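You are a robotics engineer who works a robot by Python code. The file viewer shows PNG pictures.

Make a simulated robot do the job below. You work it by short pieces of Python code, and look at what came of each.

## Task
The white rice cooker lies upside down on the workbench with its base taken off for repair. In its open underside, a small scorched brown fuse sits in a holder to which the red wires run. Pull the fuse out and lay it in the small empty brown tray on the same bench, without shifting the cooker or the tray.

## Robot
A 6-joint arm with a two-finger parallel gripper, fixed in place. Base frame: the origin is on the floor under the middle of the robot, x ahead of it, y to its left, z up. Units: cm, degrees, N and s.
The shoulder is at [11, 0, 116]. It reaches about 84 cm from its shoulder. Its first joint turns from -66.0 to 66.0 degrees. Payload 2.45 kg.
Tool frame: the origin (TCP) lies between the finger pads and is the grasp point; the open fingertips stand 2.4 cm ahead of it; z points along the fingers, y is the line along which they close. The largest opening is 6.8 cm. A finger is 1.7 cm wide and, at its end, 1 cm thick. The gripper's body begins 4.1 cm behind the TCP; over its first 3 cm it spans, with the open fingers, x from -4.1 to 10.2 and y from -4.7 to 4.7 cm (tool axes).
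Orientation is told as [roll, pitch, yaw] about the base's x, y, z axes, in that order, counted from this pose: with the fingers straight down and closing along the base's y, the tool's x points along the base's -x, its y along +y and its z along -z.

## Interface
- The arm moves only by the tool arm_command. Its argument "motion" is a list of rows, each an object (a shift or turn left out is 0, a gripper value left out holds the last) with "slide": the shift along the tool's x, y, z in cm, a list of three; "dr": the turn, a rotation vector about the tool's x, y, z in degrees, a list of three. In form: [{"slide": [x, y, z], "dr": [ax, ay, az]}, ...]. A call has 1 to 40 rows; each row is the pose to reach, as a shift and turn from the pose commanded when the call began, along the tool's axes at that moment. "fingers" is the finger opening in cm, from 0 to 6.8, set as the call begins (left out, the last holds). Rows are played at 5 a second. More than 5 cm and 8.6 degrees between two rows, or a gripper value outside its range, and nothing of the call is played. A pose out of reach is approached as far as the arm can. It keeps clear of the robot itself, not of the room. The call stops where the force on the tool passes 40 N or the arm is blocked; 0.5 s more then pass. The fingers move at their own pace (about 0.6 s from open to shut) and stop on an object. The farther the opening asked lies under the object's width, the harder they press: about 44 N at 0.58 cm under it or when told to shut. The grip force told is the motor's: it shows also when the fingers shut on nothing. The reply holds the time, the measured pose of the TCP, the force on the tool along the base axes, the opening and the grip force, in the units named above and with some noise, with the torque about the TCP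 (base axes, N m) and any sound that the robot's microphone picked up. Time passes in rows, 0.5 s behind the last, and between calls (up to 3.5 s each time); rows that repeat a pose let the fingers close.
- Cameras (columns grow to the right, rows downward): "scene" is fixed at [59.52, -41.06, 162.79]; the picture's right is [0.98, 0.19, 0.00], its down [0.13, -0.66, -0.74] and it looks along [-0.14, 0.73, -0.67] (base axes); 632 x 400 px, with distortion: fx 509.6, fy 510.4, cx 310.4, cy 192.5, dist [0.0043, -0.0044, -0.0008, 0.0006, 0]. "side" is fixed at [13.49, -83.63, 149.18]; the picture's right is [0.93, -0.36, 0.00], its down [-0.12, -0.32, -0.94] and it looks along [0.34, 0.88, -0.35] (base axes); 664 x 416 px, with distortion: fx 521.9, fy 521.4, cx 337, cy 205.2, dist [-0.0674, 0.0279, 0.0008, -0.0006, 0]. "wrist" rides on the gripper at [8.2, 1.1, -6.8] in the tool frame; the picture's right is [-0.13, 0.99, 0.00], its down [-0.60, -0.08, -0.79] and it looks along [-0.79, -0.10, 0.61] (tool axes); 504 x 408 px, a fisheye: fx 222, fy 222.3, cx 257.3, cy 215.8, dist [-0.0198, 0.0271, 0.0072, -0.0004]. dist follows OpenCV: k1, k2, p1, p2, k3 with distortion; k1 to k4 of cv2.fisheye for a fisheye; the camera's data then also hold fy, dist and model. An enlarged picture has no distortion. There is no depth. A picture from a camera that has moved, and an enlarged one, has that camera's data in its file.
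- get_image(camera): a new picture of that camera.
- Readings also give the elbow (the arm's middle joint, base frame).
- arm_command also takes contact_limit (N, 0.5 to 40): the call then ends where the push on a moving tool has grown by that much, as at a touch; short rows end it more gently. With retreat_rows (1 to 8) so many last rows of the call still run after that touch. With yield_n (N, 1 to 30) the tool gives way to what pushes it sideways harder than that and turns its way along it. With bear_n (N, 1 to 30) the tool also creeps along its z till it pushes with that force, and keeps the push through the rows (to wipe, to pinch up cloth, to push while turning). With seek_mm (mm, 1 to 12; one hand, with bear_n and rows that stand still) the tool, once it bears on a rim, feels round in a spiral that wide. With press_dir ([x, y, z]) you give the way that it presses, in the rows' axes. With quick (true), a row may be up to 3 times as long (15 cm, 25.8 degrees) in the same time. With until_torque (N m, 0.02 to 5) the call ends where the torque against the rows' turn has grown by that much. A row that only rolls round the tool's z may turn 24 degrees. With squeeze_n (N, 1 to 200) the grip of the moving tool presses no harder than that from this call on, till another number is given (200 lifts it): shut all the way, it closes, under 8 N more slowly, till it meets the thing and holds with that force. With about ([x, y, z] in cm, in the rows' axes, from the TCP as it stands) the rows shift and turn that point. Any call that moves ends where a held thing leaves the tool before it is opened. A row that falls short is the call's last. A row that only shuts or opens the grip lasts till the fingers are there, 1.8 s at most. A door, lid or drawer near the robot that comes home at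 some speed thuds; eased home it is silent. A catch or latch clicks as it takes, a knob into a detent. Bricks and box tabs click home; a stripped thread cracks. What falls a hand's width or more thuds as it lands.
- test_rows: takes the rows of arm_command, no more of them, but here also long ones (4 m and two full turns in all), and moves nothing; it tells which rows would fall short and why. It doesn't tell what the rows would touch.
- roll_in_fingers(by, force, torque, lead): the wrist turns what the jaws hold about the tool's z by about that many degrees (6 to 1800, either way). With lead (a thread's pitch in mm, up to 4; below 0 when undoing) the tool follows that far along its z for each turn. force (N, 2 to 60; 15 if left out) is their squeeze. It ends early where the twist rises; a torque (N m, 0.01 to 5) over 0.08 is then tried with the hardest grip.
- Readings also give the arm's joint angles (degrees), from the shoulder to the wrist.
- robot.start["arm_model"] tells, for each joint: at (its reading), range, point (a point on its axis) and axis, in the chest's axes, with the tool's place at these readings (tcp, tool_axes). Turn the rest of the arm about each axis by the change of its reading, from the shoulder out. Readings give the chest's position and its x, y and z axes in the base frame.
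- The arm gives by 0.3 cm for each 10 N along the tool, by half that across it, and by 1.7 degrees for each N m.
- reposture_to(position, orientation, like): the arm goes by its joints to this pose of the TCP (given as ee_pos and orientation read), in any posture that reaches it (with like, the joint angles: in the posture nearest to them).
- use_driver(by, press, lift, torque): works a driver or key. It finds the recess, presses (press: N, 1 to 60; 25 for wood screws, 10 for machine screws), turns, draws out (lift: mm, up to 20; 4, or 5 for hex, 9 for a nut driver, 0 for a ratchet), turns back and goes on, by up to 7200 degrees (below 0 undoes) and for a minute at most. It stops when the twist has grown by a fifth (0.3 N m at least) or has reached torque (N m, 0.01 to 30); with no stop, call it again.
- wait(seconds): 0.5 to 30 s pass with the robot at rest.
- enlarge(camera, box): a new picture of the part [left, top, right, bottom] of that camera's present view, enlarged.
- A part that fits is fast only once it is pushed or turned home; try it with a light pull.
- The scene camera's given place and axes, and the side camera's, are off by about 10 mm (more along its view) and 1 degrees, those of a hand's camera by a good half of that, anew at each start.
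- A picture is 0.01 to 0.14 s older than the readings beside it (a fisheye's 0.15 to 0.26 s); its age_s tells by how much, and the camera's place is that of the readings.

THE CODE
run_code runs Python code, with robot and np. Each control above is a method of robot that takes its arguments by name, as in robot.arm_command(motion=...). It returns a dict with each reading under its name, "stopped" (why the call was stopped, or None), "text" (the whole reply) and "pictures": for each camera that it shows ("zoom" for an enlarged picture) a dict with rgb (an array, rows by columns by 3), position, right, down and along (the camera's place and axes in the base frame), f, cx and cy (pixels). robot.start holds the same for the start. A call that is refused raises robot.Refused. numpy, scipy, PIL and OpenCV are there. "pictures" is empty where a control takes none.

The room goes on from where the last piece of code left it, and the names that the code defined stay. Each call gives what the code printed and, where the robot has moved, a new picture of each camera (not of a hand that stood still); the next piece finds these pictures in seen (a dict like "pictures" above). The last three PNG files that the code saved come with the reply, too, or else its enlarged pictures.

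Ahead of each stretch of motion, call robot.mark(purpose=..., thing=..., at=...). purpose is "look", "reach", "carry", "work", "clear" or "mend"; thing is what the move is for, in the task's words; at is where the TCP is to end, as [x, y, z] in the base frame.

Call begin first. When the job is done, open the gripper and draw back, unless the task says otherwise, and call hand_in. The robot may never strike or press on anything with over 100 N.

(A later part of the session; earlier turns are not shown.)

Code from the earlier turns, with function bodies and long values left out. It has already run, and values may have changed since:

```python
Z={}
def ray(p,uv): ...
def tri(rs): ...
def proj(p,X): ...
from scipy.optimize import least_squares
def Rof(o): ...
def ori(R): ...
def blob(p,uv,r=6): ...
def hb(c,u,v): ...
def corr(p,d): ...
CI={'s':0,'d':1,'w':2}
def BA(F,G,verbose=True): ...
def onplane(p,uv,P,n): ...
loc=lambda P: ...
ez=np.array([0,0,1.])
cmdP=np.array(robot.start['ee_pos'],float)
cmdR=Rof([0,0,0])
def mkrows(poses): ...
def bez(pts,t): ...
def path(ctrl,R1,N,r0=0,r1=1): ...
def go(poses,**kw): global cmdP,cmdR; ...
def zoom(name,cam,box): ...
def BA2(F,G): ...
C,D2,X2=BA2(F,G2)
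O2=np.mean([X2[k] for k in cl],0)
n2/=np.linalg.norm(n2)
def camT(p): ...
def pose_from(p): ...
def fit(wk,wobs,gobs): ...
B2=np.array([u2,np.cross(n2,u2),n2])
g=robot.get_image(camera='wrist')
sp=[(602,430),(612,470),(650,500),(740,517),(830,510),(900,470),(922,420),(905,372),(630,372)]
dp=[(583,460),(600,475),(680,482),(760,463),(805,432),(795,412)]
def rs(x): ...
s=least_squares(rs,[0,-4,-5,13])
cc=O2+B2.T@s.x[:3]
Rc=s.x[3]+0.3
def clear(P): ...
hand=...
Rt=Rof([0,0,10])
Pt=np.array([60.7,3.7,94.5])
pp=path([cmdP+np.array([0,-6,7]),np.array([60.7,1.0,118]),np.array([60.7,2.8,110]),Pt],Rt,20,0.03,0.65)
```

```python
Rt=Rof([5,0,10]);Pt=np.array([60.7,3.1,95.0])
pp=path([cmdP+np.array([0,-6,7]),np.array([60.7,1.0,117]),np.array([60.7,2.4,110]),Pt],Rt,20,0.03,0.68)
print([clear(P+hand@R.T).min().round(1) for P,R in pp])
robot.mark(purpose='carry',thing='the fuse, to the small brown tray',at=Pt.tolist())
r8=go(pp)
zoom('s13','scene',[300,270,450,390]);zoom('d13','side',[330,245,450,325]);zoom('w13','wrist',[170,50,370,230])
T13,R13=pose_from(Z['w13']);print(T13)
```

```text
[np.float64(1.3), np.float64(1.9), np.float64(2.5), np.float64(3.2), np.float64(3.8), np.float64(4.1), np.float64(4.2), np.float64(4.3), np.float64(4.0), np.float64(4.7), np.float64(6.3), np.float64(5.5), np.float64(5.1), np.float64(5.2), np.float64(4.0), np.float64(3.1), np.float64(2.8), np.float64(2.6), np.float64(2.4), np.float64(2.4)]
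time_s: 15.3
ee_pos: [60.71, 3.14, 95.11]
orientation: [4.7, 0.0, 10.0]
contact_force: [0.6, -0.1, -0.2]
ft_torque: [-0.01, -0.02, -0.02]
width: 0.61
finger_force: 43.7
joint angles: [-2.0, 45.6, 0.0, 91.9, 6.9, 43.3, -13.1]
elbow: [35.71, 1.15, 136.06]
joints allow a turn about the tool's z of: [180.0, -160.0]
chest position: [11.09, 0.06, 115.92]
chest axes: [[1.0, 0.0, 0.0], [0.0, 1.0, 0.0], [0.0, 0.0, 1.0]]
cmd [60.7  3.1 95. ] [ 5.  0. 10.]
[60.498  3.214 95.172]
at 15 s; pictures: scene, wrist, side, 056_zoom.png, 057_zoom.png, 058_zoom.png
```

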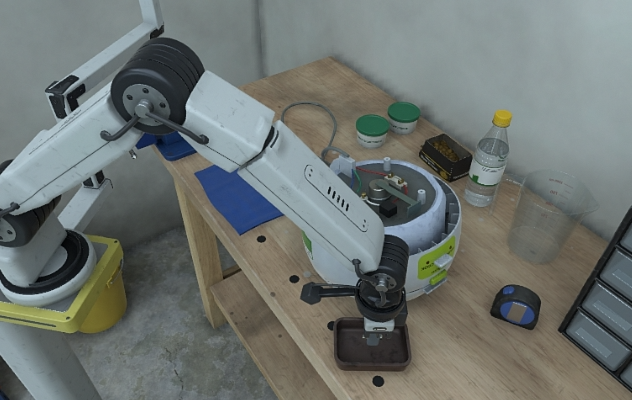

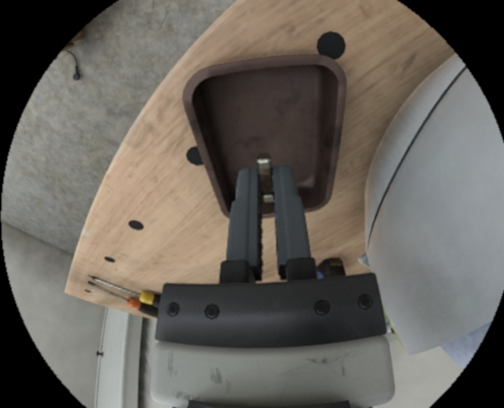

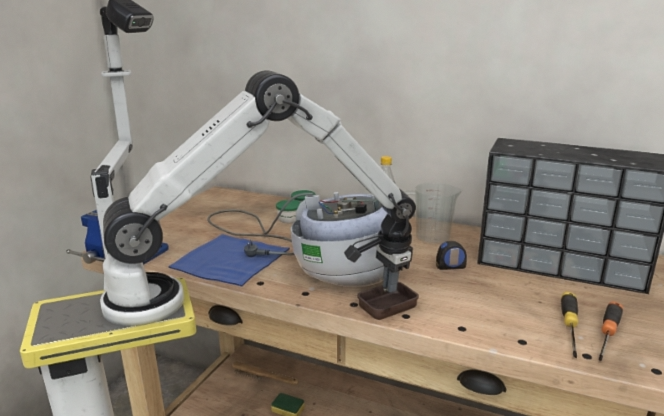

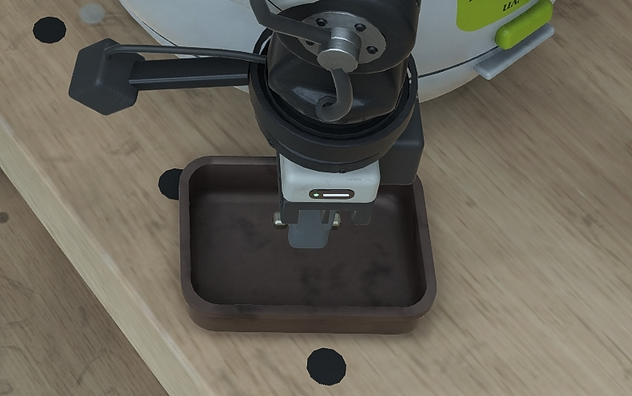

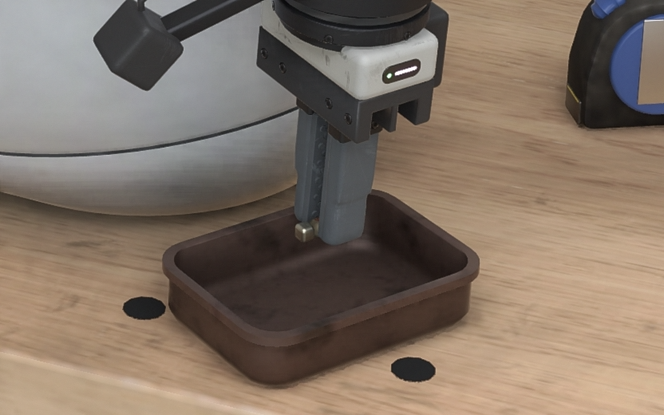

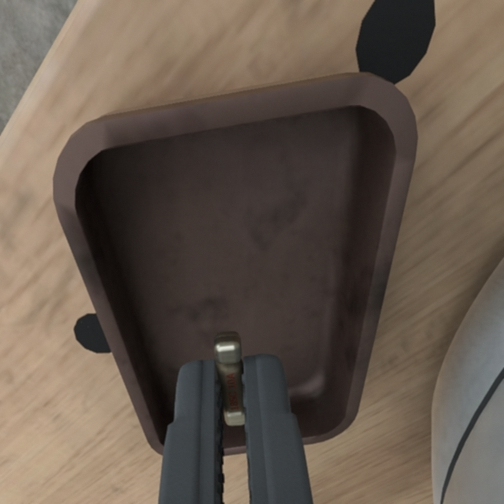

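```python
for k in ('s13','d13','w13'):C[k]=corr(Z[k],D2[CI[k[0]]])
P,e=tri([ray(C['s13'],(281,220)),ray(C['d13'],(304,231))]);print('left cap centre',P,e,T13+R13@np.array([1.25,0,2.3]))
print('bench via wrist',tri([ray(C['w13'],(396,36)),ray(C['d13'],(144,308))]))
```

```text
left cap centre [59.497  3.597 92.931] [0.024 0.024] [59.233  3.188 92.88 ]
bench via wrist (array([53.899,  7.115, 88.559]), array([0.046, 0.046]))
at 15 s; pictures: none, as the robot has not moved
```

```python
P0_=cmdP.copy()
robot.mark(purpose='carry',thing='the fuse, to the small brown tray',at=(P0_-ez*4.0).tolist())
r9=go([(P0_-ez*s,cmdR) for s in (0.45,0.95,1.45,1.95,2.45,2.9,3.25,3.5,3.65,3.78,3.9,4.02,4.14,4.26,4.38)],contact_limit=2)
zoom('d14','side',[352,270,424,322]);zoom('w14','wrist',[215,125,315,225])
```

```text
time_s: 18.6
ee_pos: [60.84, 3.13, 90.98]
orientation: [4.7, 0.0, 10.0]
contact_force: [-0.1, 0.2, 0.3]
ft_torque: [0.04, 0.0, 0.02]
width: 0.61
finger_force: 43.6
joint angles: [-1.9, 50.9, 0.0, 90.5, 7.4, 39.4, -13.8]
elbow: [37.48, 0.94, 133.68]
joints allow a turn about the tool's z of: [180.0, -150.0]
chest position: [11.09, 0.06, 115.92]
chest axes: [[1.0, 0.0, 0.0], [0.0, 1.0, 0.0], [0.0, 0.0, 1.0]]
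stopped in row 14: the force on the tool changed by as much as was asked; the commanded pose now lies on the row's line, as far along as the tool got
cmd [60.84  3.13 90.98] [ 4.7  0.  10. ]
at 19 s; pictures: scene, wrist, side, 061_zoom.png, 062_zoom.png
```

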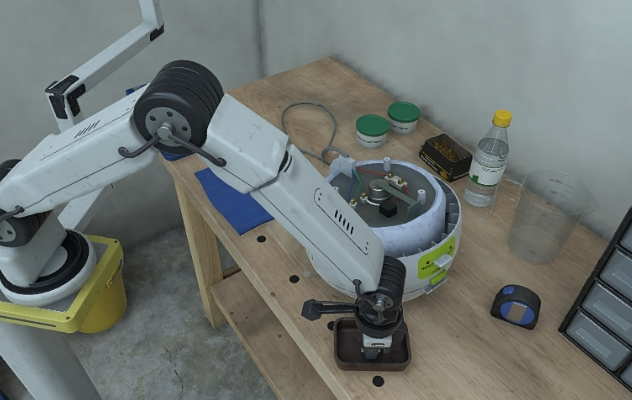

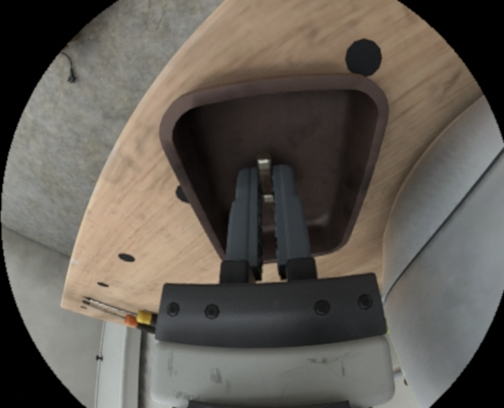

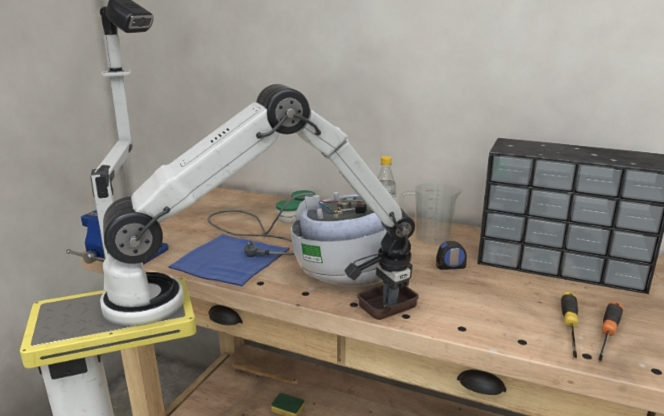

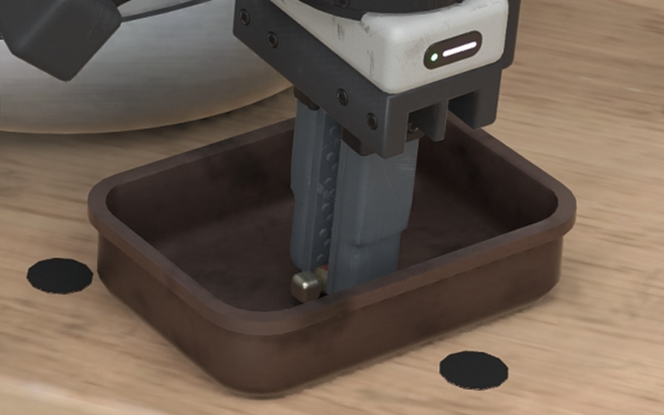

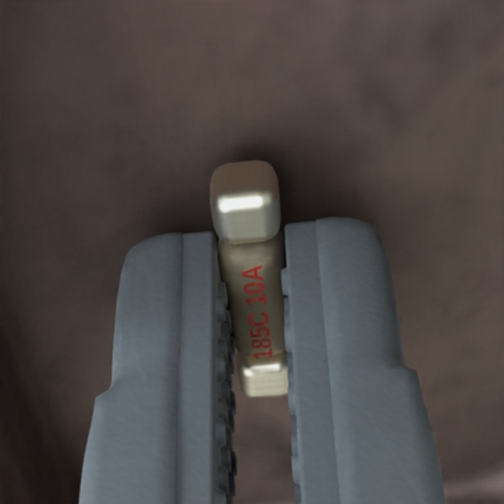

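```python
P0_=cmdP.copy();up=-cmdR[:,2]
robot.mark(purpose='clear',thing='the fuse in the small brown tray',at=(P0_+up*20).tolist())
r10=go([(P0_+up*s,cmdR) for s in (0,0,0.5,1.8,4)],fingers=1.9)
r11=go([(P0_+up*s,cmdR) for s in (6,9,12.5,16,18.7,20)],fingers=6.8)
zoom('s15','scene',[315,305,430,390]);zoom('d15','side',[345,272,430,325]);zoom('s16','scene',[330,155,435,230])
```

```text
time_s: 20.2
ee_pos: [60.7, 2.88, 95.29]
orientation: [4.8, 0.0, 10.0]
contact_force: [-0.2, -0.1, 0.0]
ft_torque: [-0.01, 0.0, 0.02]
width: 1.91
finger_force: 0.0
joint angles: [-1.6, 45.6, 0.0, 91.8, 6.9, 43.4, -13.4]
elbow: [35.53, 0.52, 136.21]
joints allow a turn about the tool's z of: [180.0, -160.0]
chest position: [11.09, 0.06, 115.92]
chest axes: [[1.0, 0.0, 0.0], [0.0, 1.0, 0.0], [0.0, 0.0, 1.0]]
cmd [60.897  2.807 94.967] [ 4.7  0.  10. ]
time_s: 21.9
ee_pos: [61.05, 1.4, 111.07]
orientation: [4.7, 0.0, 10.0]
contact_force: [0.6, 0.6, 0.3]
ft_torque: [-0.02, 0.03, -0.01]
width: 6.8
finger_force: 0.0
joint angles: [0.0, 30.4, 0.0, 87.0, 5.2, 63.4, -12.4]
elbow: [29.58, 0.13, 142.3]
joints allow a turn about the tool's z of: [180.0, -160.0]
chest position: [11.09, 0.06, 115.92]
chest axes: [[1.0, 0.0, 0.0], [0.0, 1.0, 0.0], [0.0, 0.0, 1.0]]
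cmd [ 61.125   1.516 110.913] [ 4.7  0.  10. ]
at 22 s; pictures: scene, wrist, side, 066_zoom.png, 067_zoom.png, 068_zoom.png
```

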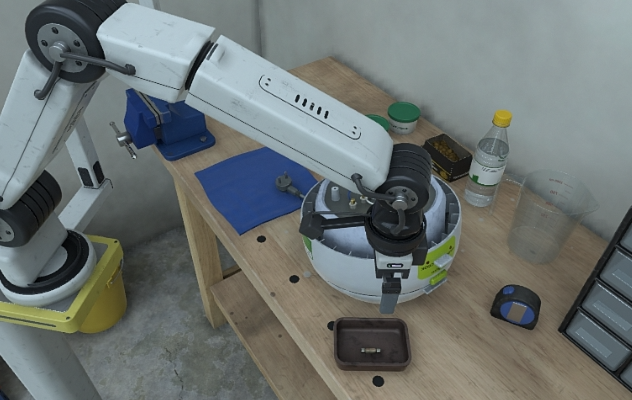

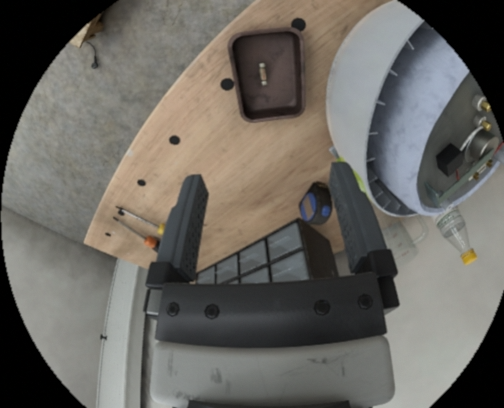

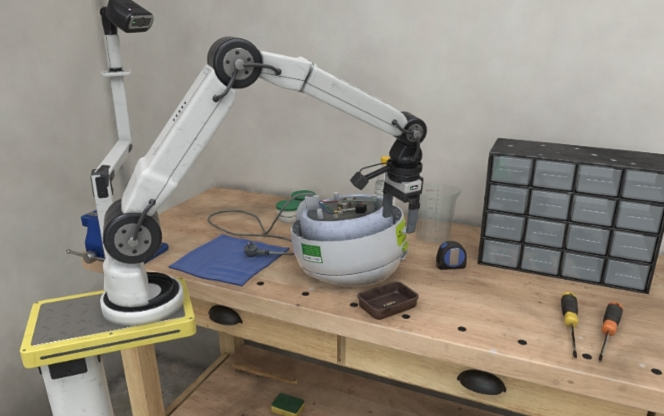

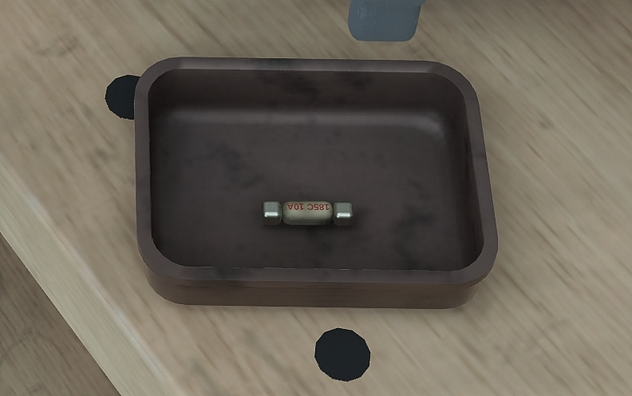

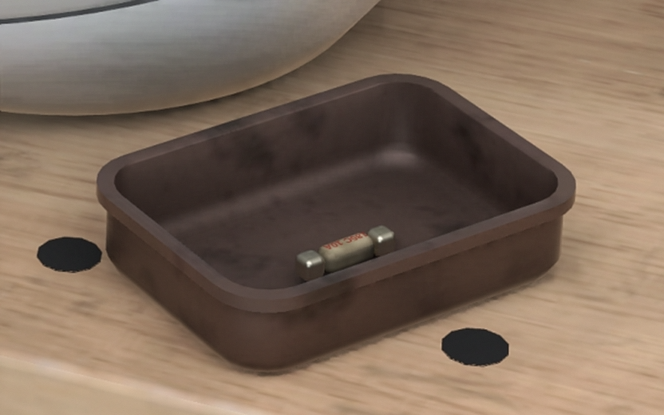

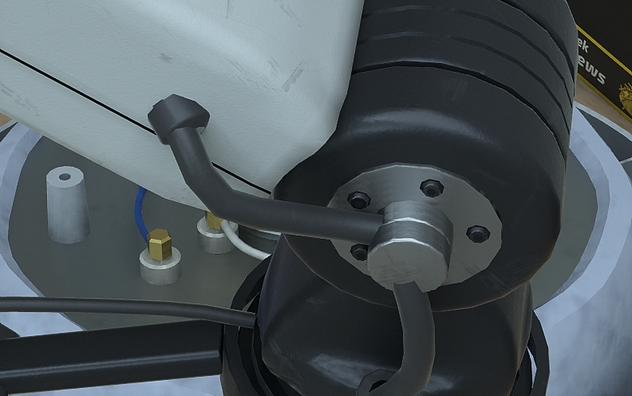

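Request:
hand_in()

```text
Handed in.
```

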